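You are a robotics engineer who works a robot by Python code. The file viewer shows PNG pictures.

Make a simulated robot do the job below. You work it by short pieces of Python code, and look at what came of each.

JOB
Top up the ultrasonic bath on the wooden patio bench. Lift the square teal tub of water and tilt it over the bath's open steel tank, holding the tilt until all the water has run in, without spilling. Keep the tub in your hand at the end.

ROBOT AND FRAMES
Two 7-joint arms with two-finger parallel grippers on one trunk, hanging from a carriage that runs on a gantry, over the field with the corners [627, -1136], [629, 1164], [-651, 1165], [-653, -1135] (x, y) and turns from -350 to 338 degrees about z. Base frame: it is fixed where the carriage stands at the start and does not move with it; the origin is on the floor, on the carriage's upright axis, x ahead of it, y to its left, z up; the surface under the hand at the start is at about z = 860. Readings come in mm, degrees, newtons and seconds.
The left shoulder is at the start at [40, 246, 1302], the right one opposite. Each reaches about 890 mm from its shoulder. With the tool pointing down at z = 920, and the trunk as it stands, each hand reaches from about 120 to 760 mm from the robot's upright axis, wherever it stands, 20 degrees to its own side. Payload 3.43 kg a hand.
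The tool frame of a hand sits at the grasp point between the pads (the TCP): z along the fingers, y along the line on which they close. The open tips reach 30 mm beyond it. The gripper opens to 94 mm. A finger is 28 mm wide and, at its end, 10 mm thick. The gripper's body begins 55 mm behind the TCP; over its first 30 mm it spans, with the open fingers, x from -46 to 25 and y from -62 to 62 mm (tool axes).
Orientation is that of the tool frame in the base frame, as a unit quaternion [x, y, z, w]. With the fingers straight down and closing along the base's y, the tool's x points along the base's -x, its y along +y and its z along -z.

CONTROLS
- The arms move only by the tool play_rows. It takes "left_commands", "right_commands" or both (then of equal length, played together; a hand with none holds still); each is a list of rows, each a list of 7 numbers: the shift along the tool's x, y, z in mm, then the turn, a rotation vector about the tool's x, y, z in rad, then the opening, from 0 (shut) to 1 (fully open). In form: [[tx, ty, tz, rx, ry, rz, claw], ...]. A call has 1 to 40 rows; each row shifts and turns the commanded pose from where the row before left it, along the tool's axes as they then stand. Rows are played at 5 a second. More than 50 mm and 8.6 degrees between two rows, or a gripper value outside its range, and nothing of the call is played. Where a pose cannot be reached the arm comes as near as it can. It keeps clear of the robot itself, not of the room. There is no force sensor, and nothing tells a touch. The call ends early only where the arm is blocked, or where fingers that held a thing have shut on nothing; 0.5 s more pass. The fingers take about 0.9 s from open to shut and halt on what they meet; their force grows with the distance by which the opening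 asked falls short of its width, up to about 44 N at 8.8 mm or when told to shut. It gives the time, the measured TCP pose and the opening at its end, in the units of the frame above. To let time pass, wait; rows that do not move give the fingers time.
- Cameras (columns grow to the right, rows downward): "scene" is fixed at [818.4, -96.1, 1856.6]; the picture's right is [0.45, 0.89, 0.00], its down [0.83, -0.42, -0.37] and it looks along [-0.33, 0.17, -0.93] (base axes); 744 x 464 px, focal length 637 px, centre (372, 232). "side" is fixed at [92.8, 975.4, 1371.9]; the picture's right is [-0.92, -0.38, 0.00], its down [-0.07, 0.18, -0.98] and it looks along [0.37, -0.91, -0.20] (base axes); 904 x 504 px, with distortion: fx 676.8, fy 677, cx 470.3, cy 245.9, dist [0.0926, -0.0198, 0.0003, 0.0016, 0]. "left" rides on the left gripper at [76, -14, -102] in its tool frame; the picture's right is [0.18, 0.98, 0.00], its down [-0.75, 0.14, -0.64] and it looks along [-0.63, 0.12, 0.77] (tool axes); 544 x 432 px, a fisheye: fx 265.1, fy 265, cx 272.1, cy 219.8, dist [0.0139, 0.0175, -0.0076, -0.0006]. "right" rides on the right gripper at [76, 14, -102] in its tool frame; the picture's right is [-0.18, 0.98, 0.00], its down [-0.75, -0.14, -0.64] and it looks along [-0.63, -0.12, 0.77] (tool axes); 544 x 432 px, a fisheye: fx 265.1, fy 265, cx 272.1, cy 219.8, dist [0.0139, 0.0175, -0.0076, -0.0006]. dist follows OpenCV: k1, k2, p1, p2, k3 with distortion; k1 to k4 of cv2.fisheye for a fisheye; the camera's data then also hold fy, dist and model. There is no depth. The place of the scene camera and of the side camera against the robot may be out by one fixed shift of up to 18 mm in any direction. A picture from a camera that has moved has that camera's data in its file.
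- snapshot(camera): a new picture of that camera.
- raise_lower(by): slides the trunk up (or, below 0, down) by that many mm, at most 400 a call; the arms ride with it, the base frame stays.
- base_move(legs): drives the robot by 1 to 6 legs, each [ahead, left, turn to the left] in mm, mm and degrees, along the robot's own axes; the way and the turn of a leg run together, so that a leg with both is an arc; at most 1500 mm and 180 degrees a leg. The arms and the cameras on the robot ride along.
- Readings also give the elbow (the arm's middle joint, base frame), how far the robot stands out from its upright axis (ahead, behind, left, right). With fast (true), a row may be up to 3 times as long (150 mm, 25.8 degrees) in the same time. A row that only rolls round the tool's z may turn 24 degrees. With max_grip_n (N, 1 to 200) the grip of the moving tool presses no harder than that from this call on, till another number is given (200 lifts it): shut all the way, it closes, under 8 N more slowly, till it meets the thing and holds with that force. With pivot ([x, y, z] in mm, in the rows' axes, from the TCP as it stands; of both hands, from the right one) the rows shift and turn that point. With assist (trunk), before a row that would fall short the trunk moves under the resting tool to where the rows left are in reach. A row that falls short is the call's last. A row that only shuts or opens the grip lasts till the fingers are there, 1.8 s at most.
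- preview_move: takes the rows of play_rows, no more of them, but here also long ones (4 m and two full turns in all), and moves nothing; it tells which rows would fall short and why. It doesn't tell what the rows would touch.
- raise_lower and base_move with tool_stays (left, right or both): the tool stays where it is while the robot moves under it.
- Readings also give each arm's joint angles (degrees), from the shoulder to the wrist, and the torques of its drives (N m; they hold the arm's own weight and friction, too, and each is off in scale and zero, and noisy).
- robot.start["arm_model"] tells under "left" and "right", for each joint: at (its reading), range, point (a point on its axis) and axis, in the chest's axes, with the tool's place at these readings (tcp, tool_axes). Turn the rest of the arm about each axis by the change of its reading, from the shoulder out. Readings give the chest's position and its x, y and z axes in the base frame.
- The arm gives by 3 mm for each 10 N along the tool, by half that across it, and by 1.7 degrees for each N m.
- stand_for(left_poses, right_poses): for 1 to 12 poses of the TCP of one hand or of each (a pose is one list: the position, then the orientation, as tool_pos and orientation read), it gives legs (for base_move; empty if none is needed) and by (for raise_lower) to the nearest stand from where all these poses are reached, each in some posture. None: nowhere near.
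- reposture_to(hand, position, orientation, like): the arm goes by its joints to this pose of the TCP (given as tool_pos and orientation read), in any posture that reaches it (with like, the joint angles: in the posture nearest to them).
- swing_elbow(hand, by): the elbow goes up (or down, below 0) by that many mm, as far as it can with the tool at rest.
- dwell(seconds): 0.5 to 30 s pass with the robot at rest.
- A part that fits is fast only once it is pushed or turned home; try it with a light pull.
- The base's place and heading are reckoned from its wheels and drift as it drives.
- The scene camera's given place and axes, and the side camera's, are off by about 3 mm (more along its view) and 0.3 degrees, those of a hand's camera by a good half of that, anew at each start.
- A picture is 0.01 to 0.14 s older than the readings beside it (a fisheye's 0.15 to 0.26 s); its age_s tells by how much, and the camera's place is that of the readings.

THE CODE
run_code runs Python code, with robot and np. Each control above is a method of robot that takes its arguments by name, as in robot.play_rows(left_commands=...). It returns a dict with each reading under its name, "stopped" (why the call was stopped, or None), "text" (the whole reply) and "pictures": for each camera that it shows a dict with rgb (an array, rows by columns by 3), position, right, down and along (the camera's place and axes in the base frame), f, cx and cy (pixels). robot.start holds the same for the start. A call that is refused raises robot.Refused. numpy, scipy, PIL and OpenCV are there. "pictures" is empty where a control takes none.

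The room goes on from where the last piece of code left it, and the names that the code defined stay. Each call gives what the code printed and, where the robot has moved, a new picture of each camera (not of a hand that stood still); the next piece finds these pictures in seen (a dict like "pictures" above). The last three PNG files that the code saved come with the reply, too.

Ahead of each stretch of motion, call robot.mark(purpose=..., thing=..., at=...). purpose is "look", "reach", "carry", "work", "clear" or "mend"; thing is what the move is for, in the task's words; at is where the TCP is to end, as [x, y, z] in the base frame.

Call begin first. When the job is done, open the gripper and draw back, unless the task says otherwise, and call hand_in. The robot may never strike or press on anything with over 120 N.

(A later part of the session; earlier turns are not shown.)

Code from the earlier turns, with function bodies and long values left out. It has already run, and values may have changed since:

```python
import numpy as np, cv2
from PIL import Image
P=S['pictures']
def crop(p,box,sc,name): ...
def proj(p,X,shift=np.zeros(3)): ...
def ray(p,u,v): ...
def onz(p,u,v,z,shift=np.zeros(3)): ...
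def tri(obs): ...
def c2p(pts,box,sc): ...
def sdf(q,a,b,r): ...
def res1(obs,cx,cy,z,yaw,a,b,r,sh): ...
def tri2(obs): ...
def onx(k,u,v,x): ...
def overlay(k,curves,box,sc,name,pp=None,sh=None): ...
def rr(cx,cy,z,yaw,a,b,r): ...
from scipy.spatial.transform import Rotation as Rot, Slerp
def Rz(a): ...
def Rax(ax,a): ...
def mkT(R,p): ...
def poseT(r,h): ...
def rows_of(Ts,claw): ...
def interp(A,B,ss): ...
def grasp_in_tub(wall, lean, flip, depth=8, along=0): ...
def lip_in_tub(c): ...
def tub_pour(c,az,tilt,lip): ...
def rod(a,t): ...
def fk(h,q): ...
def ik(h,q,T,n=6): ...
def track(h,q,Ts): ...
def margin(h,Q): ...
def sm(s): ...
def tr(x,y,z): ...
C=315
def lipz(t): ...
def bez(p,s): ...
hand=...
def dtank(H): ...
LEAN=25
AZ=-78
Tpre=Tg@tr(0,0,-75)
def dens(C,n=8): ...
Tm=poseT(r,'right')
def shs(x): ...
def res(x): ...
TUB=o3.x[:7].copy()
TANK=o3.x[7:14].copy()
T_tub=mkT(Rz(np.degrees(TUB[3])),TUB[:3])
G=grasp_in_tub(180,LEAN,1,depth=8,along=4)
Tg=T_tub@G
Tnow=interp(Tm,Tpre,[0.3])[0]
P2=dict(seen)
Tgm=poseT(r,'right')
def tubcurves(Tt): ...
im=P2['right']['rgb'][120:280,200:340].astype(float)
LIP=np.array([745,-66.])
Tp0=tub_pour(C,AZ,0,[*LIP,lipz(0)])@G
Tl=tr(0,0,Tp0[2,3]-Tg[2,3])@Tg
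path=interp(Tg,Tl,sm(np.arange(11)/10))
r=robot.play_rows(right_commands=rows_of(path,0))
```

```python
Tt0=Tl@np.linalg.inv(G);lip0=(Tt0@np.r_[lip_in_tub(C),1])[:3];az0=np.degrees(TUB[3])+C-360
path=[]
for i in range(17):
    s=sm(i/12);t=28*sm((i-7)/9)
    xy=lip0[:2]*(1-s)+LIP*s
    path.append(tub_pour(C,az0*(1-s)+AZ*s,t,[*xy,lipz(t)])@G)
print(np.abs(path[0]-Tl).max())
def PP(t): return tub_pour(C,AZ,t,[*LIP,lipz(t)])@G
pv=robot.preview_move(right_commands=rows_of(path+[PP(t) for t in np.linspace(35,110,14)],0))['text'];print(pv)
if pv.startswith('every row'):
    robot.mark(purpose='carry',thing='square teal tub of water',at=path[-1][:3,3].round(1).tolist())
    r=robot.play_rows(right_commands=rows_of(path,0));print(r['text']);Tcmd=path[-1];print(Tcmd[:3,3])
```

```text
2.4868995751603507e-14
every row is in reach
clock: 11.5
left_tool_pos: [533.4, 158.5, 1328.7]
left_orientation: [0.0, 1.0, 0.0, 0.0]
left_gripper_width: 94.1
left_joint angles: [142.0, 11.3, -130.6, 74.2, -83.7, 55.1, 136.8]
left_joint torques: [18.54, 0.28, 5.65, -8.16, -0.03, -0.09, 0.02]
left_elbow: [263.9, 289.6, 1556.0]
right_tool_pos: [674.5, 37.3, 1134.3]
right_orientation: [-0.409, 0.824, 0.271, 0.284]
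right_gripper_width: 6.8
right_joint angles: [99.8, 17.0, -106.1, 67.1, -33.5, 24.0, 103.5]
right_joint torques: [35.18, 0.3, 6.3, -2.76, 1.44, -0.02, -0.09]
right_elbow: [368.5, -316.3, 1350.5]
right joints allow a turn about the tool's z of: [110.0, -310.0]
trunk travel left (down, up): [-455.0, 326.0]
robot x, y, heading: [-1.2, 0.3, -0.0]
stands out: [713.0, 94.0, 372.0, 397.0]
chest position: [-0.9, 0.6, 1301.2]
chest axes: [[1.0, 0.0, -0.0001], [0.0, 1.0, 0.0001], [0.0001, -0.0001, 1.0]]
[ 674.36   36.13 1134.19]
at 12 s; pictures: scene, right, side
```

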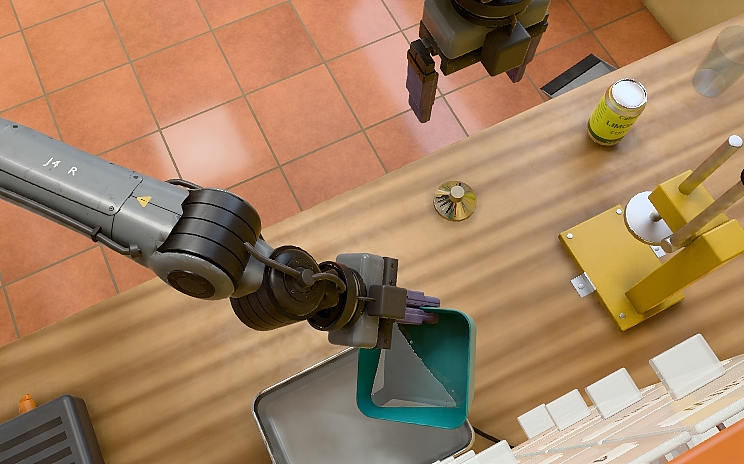

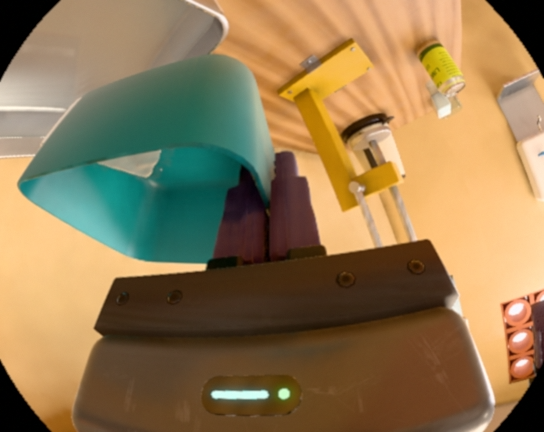

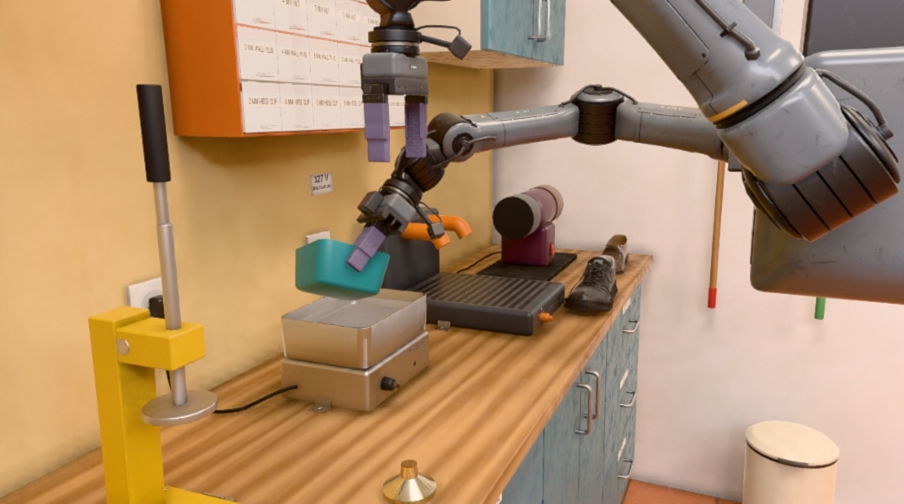

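```python
P3=dict(seen);Tt=poseT(r,'right')@np.linalg.inv(G)
L=robot.snapshot(camera='left')['pictures']['left']
lip=(Tt@np.r_[lip_in_tub(C),1])[:3];print(lip)
cv=tubcurves(Tt)+[(dens(rr(*TANK)),(255,0,0)),(np.array([lip,[lip[0],lip[1],980]]),(0,255,0))]
overlay('scene',cv,(230,270,500,464),4,'a.png',P3['scene'])
overlay('side',cv,(260,200,460,420),4,'b.png',P3['side'])
overlay('left',cv,(60,70,260,280),4,'c.png',L)
```

```text
[ 745.27  -65.1  1083.07]
at 12 s; pictures: a.png, b.png, c.png
```

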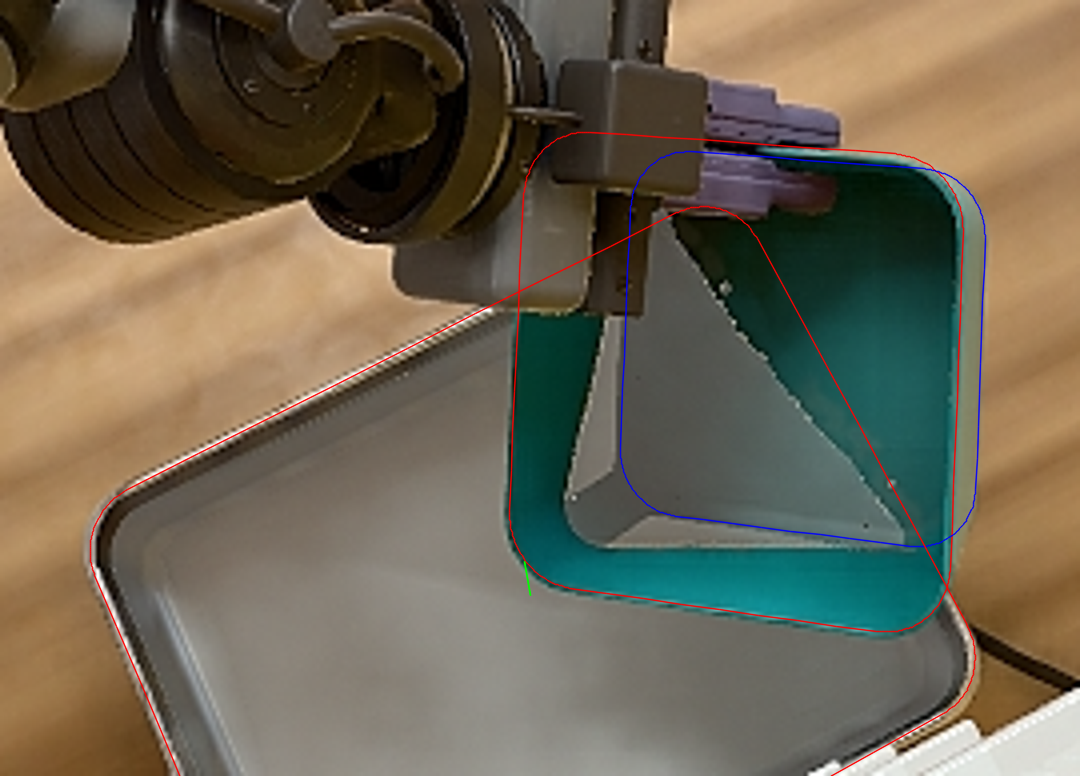

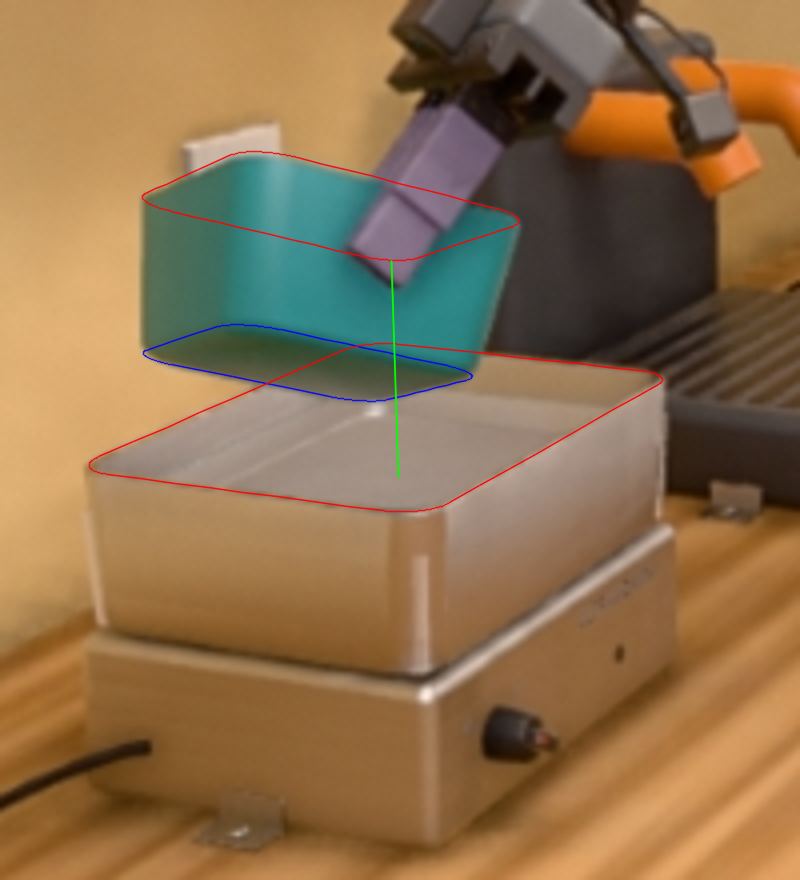

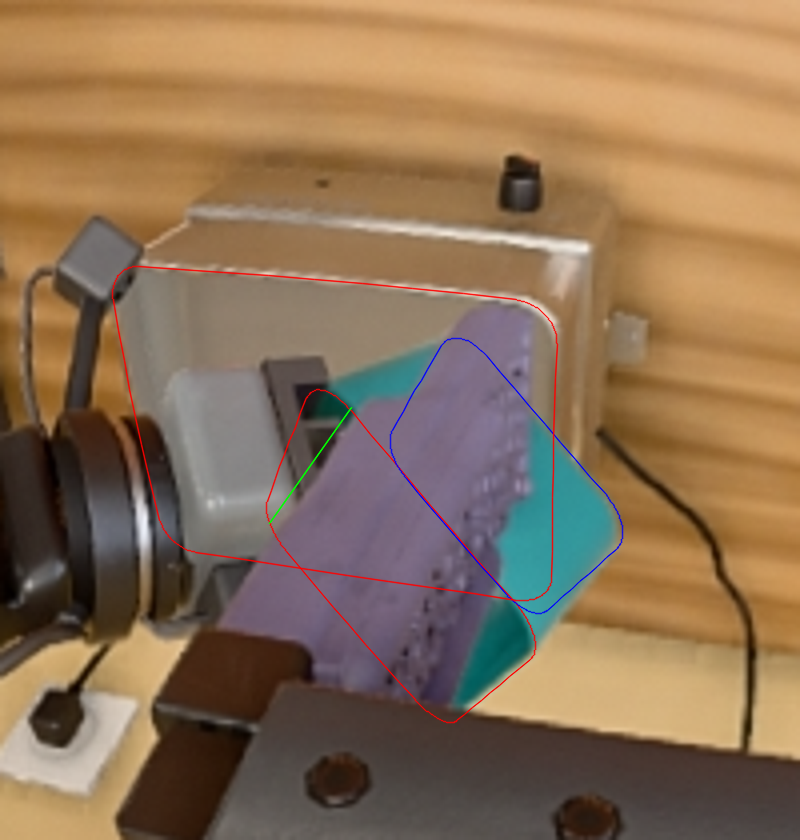

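```python
w=np.r_[0.4,1,1.3,1.3,1.3,1.2,1.1,np.ones(20)*0.95,1.1,1.2,1.3,1.3,1.3,1.3,1.2,0.8,0.3]
ts=28+(105-28)*np.r_[0,np.cumsum(w)]/w.sum()
path=[PP(t) for t in ts]
print(min(dtank((T@hand.T).T) for T in path))
robot.mark(purpose='work',thing="pour the tub's water into the bath's steel tank",at=path[-1][:3,3].round(1).tolist())
r=robot.play_rows(right_commands=rows_of(path,0));print(r['text']);Tcmd=path[-1];print(Tcmd[:3,3])
Pa=r['pictures']
if r['stopped'] is None: r=robot.dwell(seconds=2.5)
```

```text
35.56042973041349
clock: 19.9
left_tool_pos: [533.4, 158.4, 1328.7]
left_orientation: [0.0, 1.0, 0.0, 0.0]
left_gripper_width: 94.1
left_joint angles: [141.9, 11.5, -130.5, 74.4, -83.6, 54.9, 137.0]
left_joint torques: [18.75, 0.56, 5.65, -8.37, -0.05, -0.03, 0.01]
left_elbow: [265.4, 288.7, 1553.3]
right_tool_pos: [704.1, -100.3, 1155.5]
right_orientation: [-0.115, 0.516, 0.767, 0.363]
right_gripper_width: 6.4
right_joint angles: [57.3, 22.6, -58.1, 46.8, -0.6, 66.9, 118.8]
right_joint torques: [33.68, 0.54, 3.97, 3.0, 1.06, 0.36, -0.04]
right_elbow: [323.0, -353.4, 1142.1]
right joints allow a turn about the tool's z of: [100.0, -340.0]
trunk travel left (down, up): [-455.0, 326.0]
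robot x, y, heading: [-1.2, 0.3, -0.0]
stands out: [743.0, 94.0, 373.0, 431.0]
chest position: [-0.1, -0.0, 1303.4]
chest axes: [[1.0, 0.0, -0.0001], [0.0, 1.0, 0.0001], [0.0001, -0.0001, 1.0]]
[ 703.35 -100.24 1156.18]
at 22 s; pictures: scene, right, side
```

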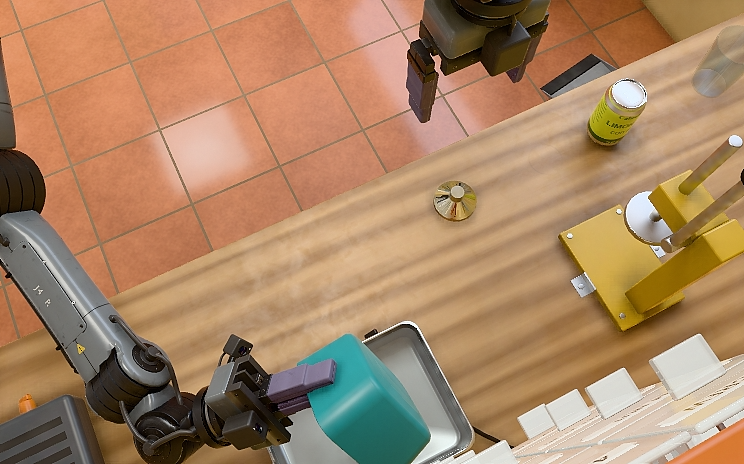

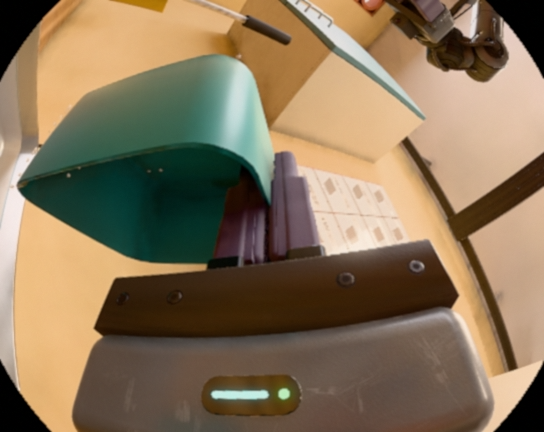

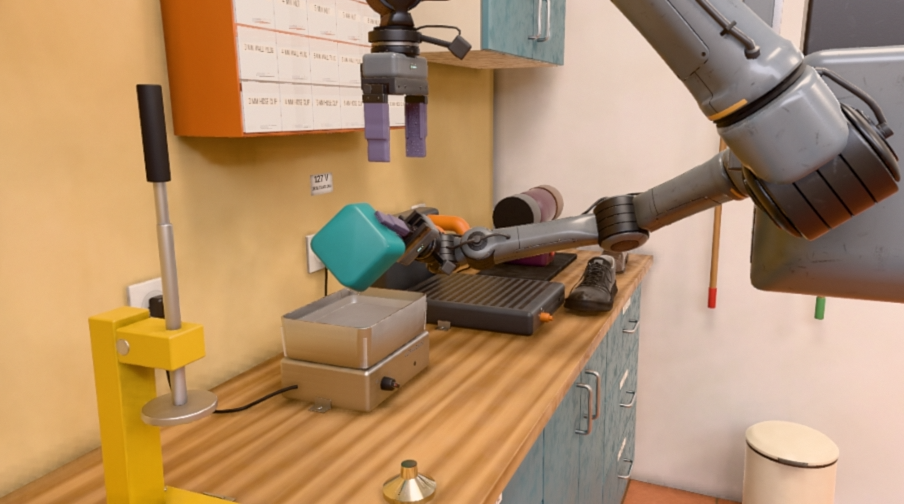

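```python
P4=dict(seen)
def g(p,box,sc,gam=0.6):
    im=p['rgb'][box[1]:box[3],box[0]:box[2]].astype(float);im=Image.fromarray((255*(im/255)**gam).astype(np.uint8));return np.array(im.resize((im.width*sc,im.height*sc),Image.BICUBIC))
Image.fromarray(np.vstack([g(Pa['right'],(0,125,270,275),4),g(P4['right'],(0,125,270,275),4)])).save('a.png')
Image.fromarray(np.vstack([g(P['side'],(270,260,440,375),5,1),g(P4['side'],(270,260,440,375),5,1)])).save('b.png')
```

```text
Traceback (most recent call last):
  File "code20", line 5, in <module>
    Image.fromarray(np.vstack([g(Pa['right'],(0,125,270,275),4),g(P4['right'],(0,125,270,275),4)])).save('a.png')
                                 ~~^^^^^^^^^
KeyError: 'right'
at 22 s; pictures: none, as the robot has not moved
```

```python
Image.fromarray(g(P4['right'],(0,110,270,290),4)).save('a.png')
Image.fromarray(np.vstack([g(P['side'],(270,260,440,375),5,1),g(P4['side'],(270,260,440,375),5,1)])).save('b.png')
```

```text
at 22 s; pictures: a.png, b.png
```

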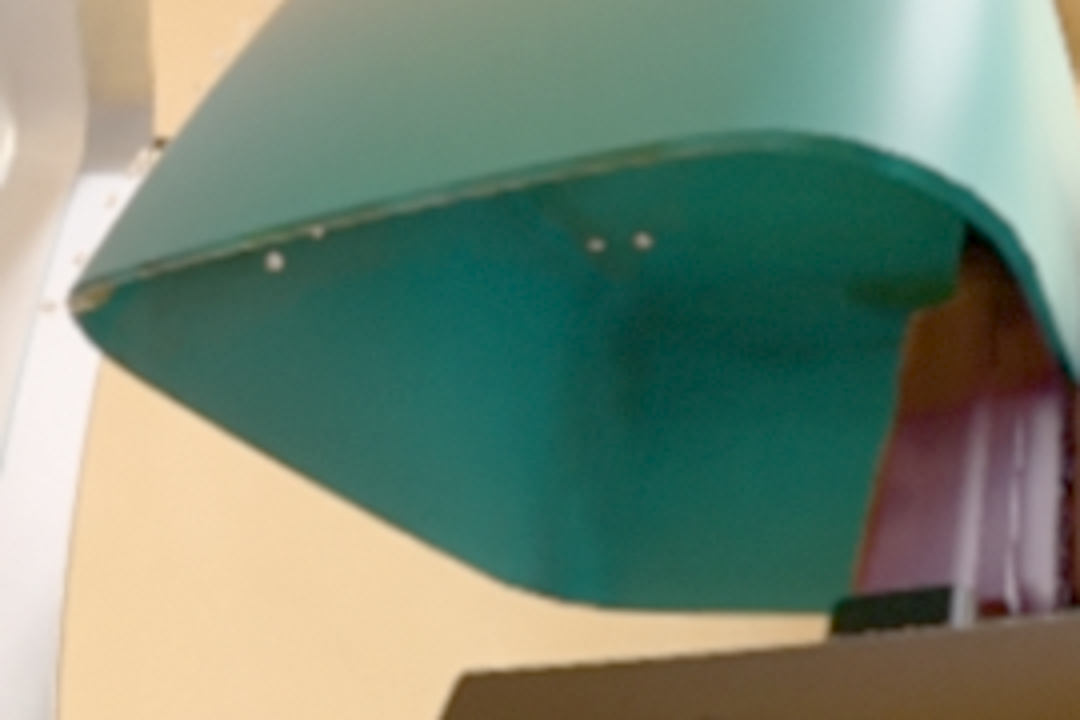

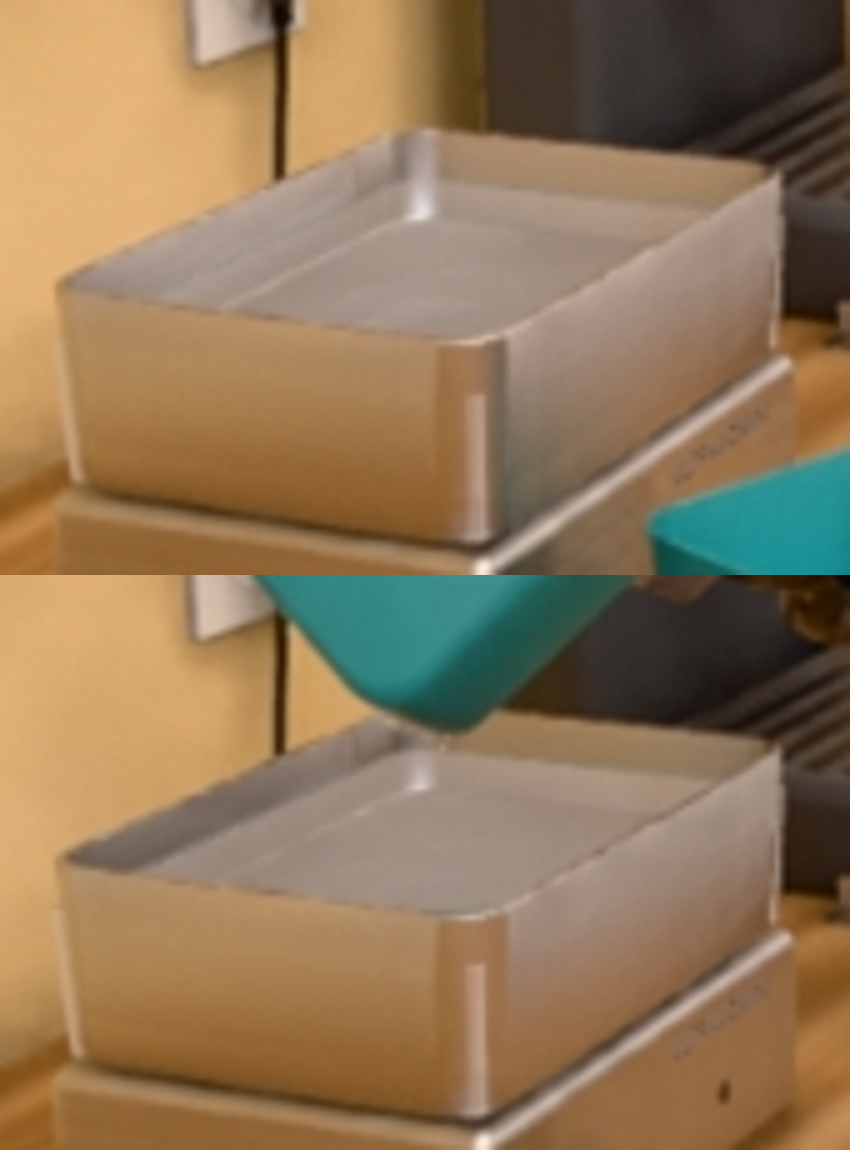

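```python
r=robot.dwell(seconds=2.0)
R5=robot.snapshot(camera='right')['pictures']['right'];S5=robot.snapshot(camera='side')['pictures']['side']
Image.fromarray(np.hstack([g(P4['right'],(0,130,80,230),7,0.9),g(R5,(0,130,80,230),7,0.9)])).save('a.png')
Image.fromarray(np.hstack([g(P4['side'],(330,270,390,330),9,1),g(S5,(330,270,390,330),9,1)])).save('b.png')
```

```text
at 24 s; pictures: scene, side, a.png, b.png
```

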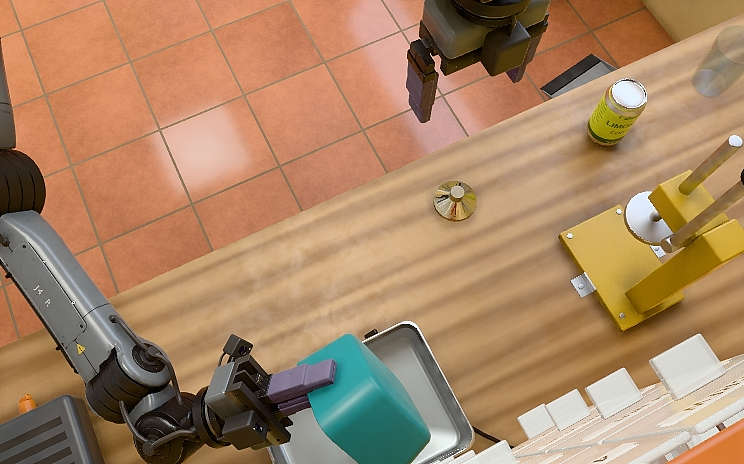

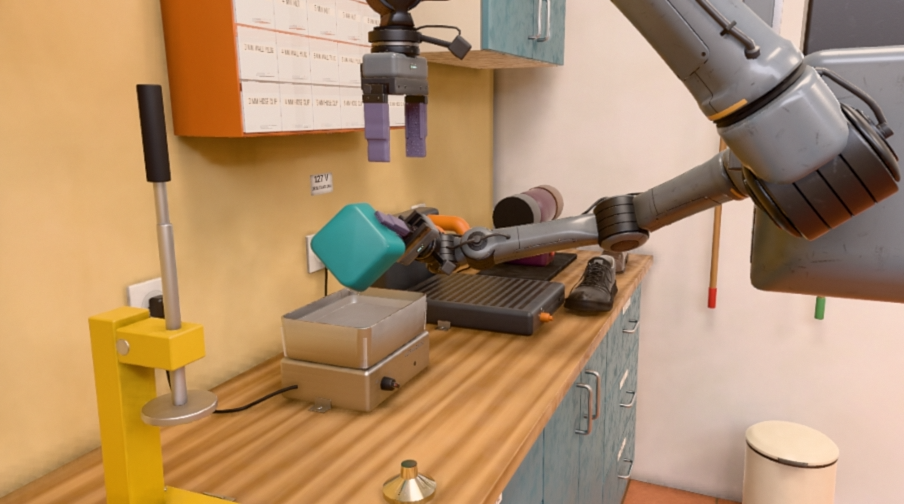

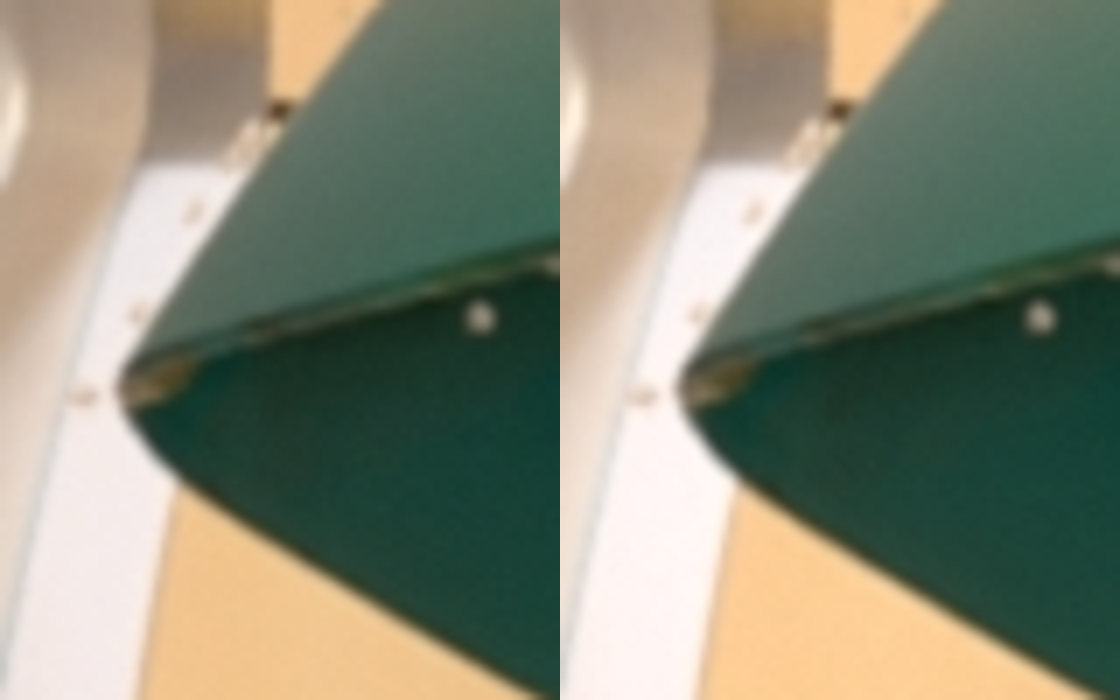

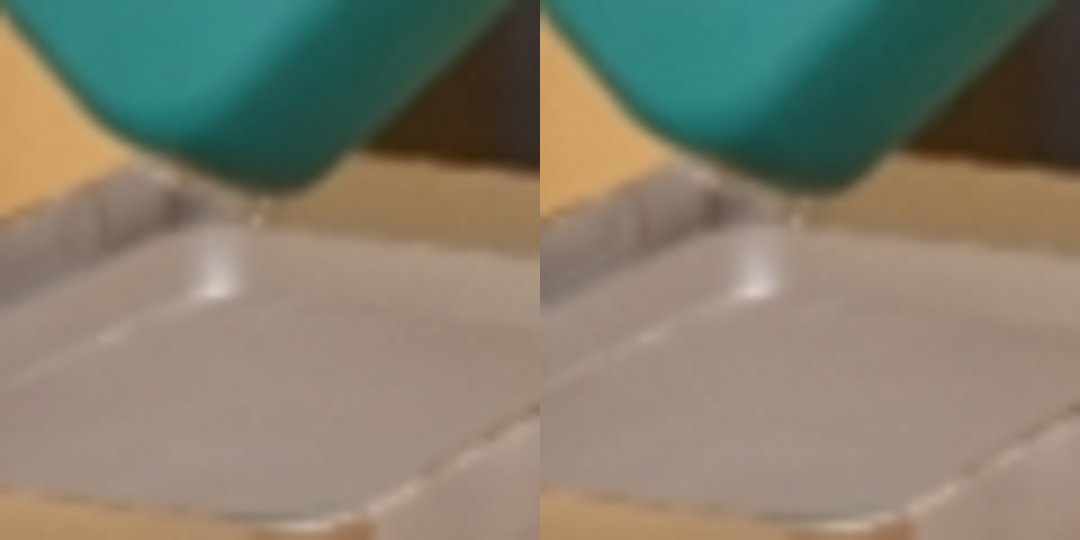

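```python
N=20;path=[]
for i in range(N+1):
    s=sm(i/N);t=105*(1-s)
    path.append(tub_pour(C,AZ,t,[LIP[0]-10*s,LIP[1]-45*s,lipz(t)+25*sm(s*2)])@G)
rows=rows_of(path,0)
pv=robot.preview_move(right_commands=rows)['text'];print(pv)
if pv.startswith('every row'):
    robot.mark(purpose='carry',thing='emptied teal tub, turned upright and kept in hand',at=path[-1][:3,3].round(1).tolist())
    r=robot.play_rows(right_commands=rows);print(r['text'])
    sc=robot.snapshot(camera='scene')['pictures']['scene'];Image.fromarray(g(sc,(220,270,500,464),4,0.8)).save('a.png')
    L=robot.snapshot(camera='left')['pictures']['left'];Image.fromarray(g(L,(20,30,290,280),4,1)).save('b.png')
```

```text
every row is in reach
clock: 28.8
left_tool_pos: [533.4, 158.2, 1328.7]
left_orientation: [0.0, 1.0, 0.0, 0.0]
left_gripper_width: 94.1
left_joint angles: [141.9, 11.4, -130.5, 74.4, -83.6, 55.0, 137.0]
left_joint torques: [18.76, 1.18, 5.57, -8.35, -0.02, -0.07, 0.01]
left_elbow: [265.4, 288.7, 1553.3]
right_tool_pos: [663.3, 0.6, 1121.9]
right_orientation: [-0.478, 0.849, 0.05, 0.22]
right_gripper_width: 6.4
right_joint angles: [110.8, 8.6, -118.3, 69.3, -47.7, 17.7, 101.2]
right_joint torques: [33.34, 1.24, 5.03, -4.2, 0.59, -0.3, -0.08]
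right_elbow: [362.3, -268.6, 1411.9]
right joints allow a turn about the tool's z of: [90.0, -290.0]
trunk travel left (down, up): [-455.0, 326.0]
robot x, y, heading: [-1.2, 0.3, -0.0]
stands out: [697.0, 94.0, 373.0, 352.0]
chest position: [-0.0, -0.2, 1303.0]
chest axes: [[1.0, 0.0, 0.0], [0.0, 1.0, -0.0001], [0.0, 0.0001, 1.0]]
at 29 s; pictures: scene, right, side, a.png, b.png
```

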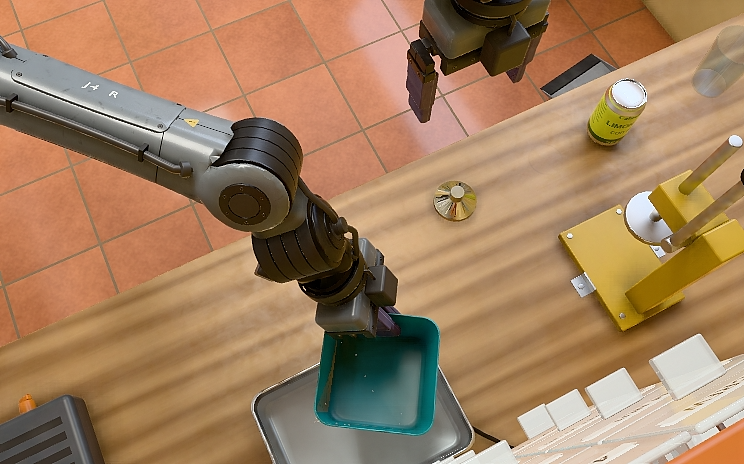

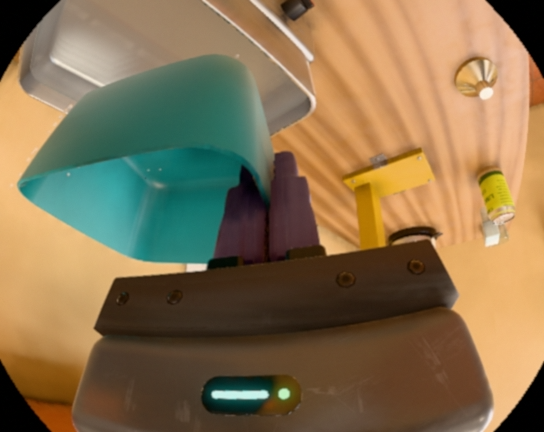

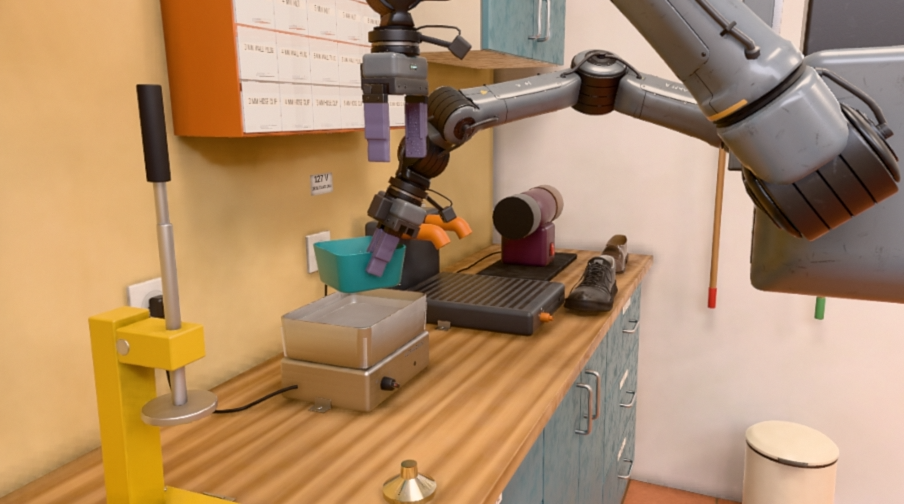

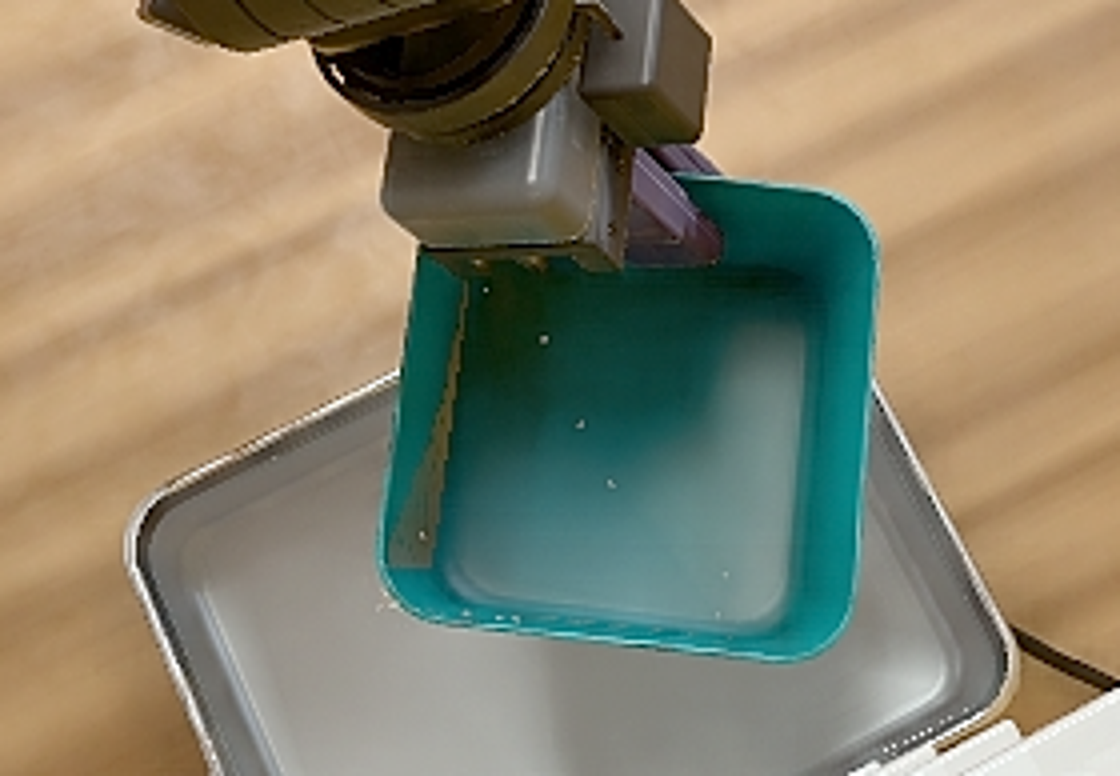

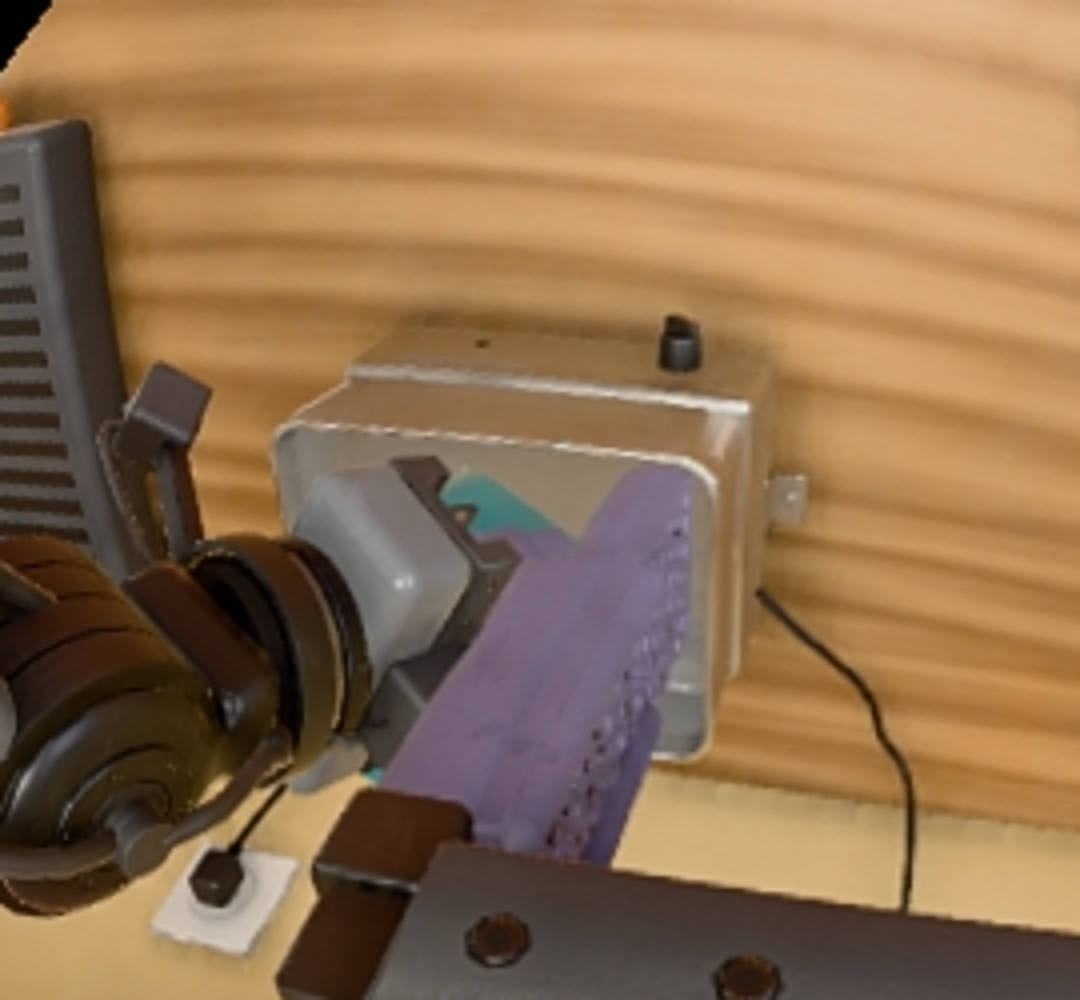

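Request:
hand_in()

```text
Handed in.
```

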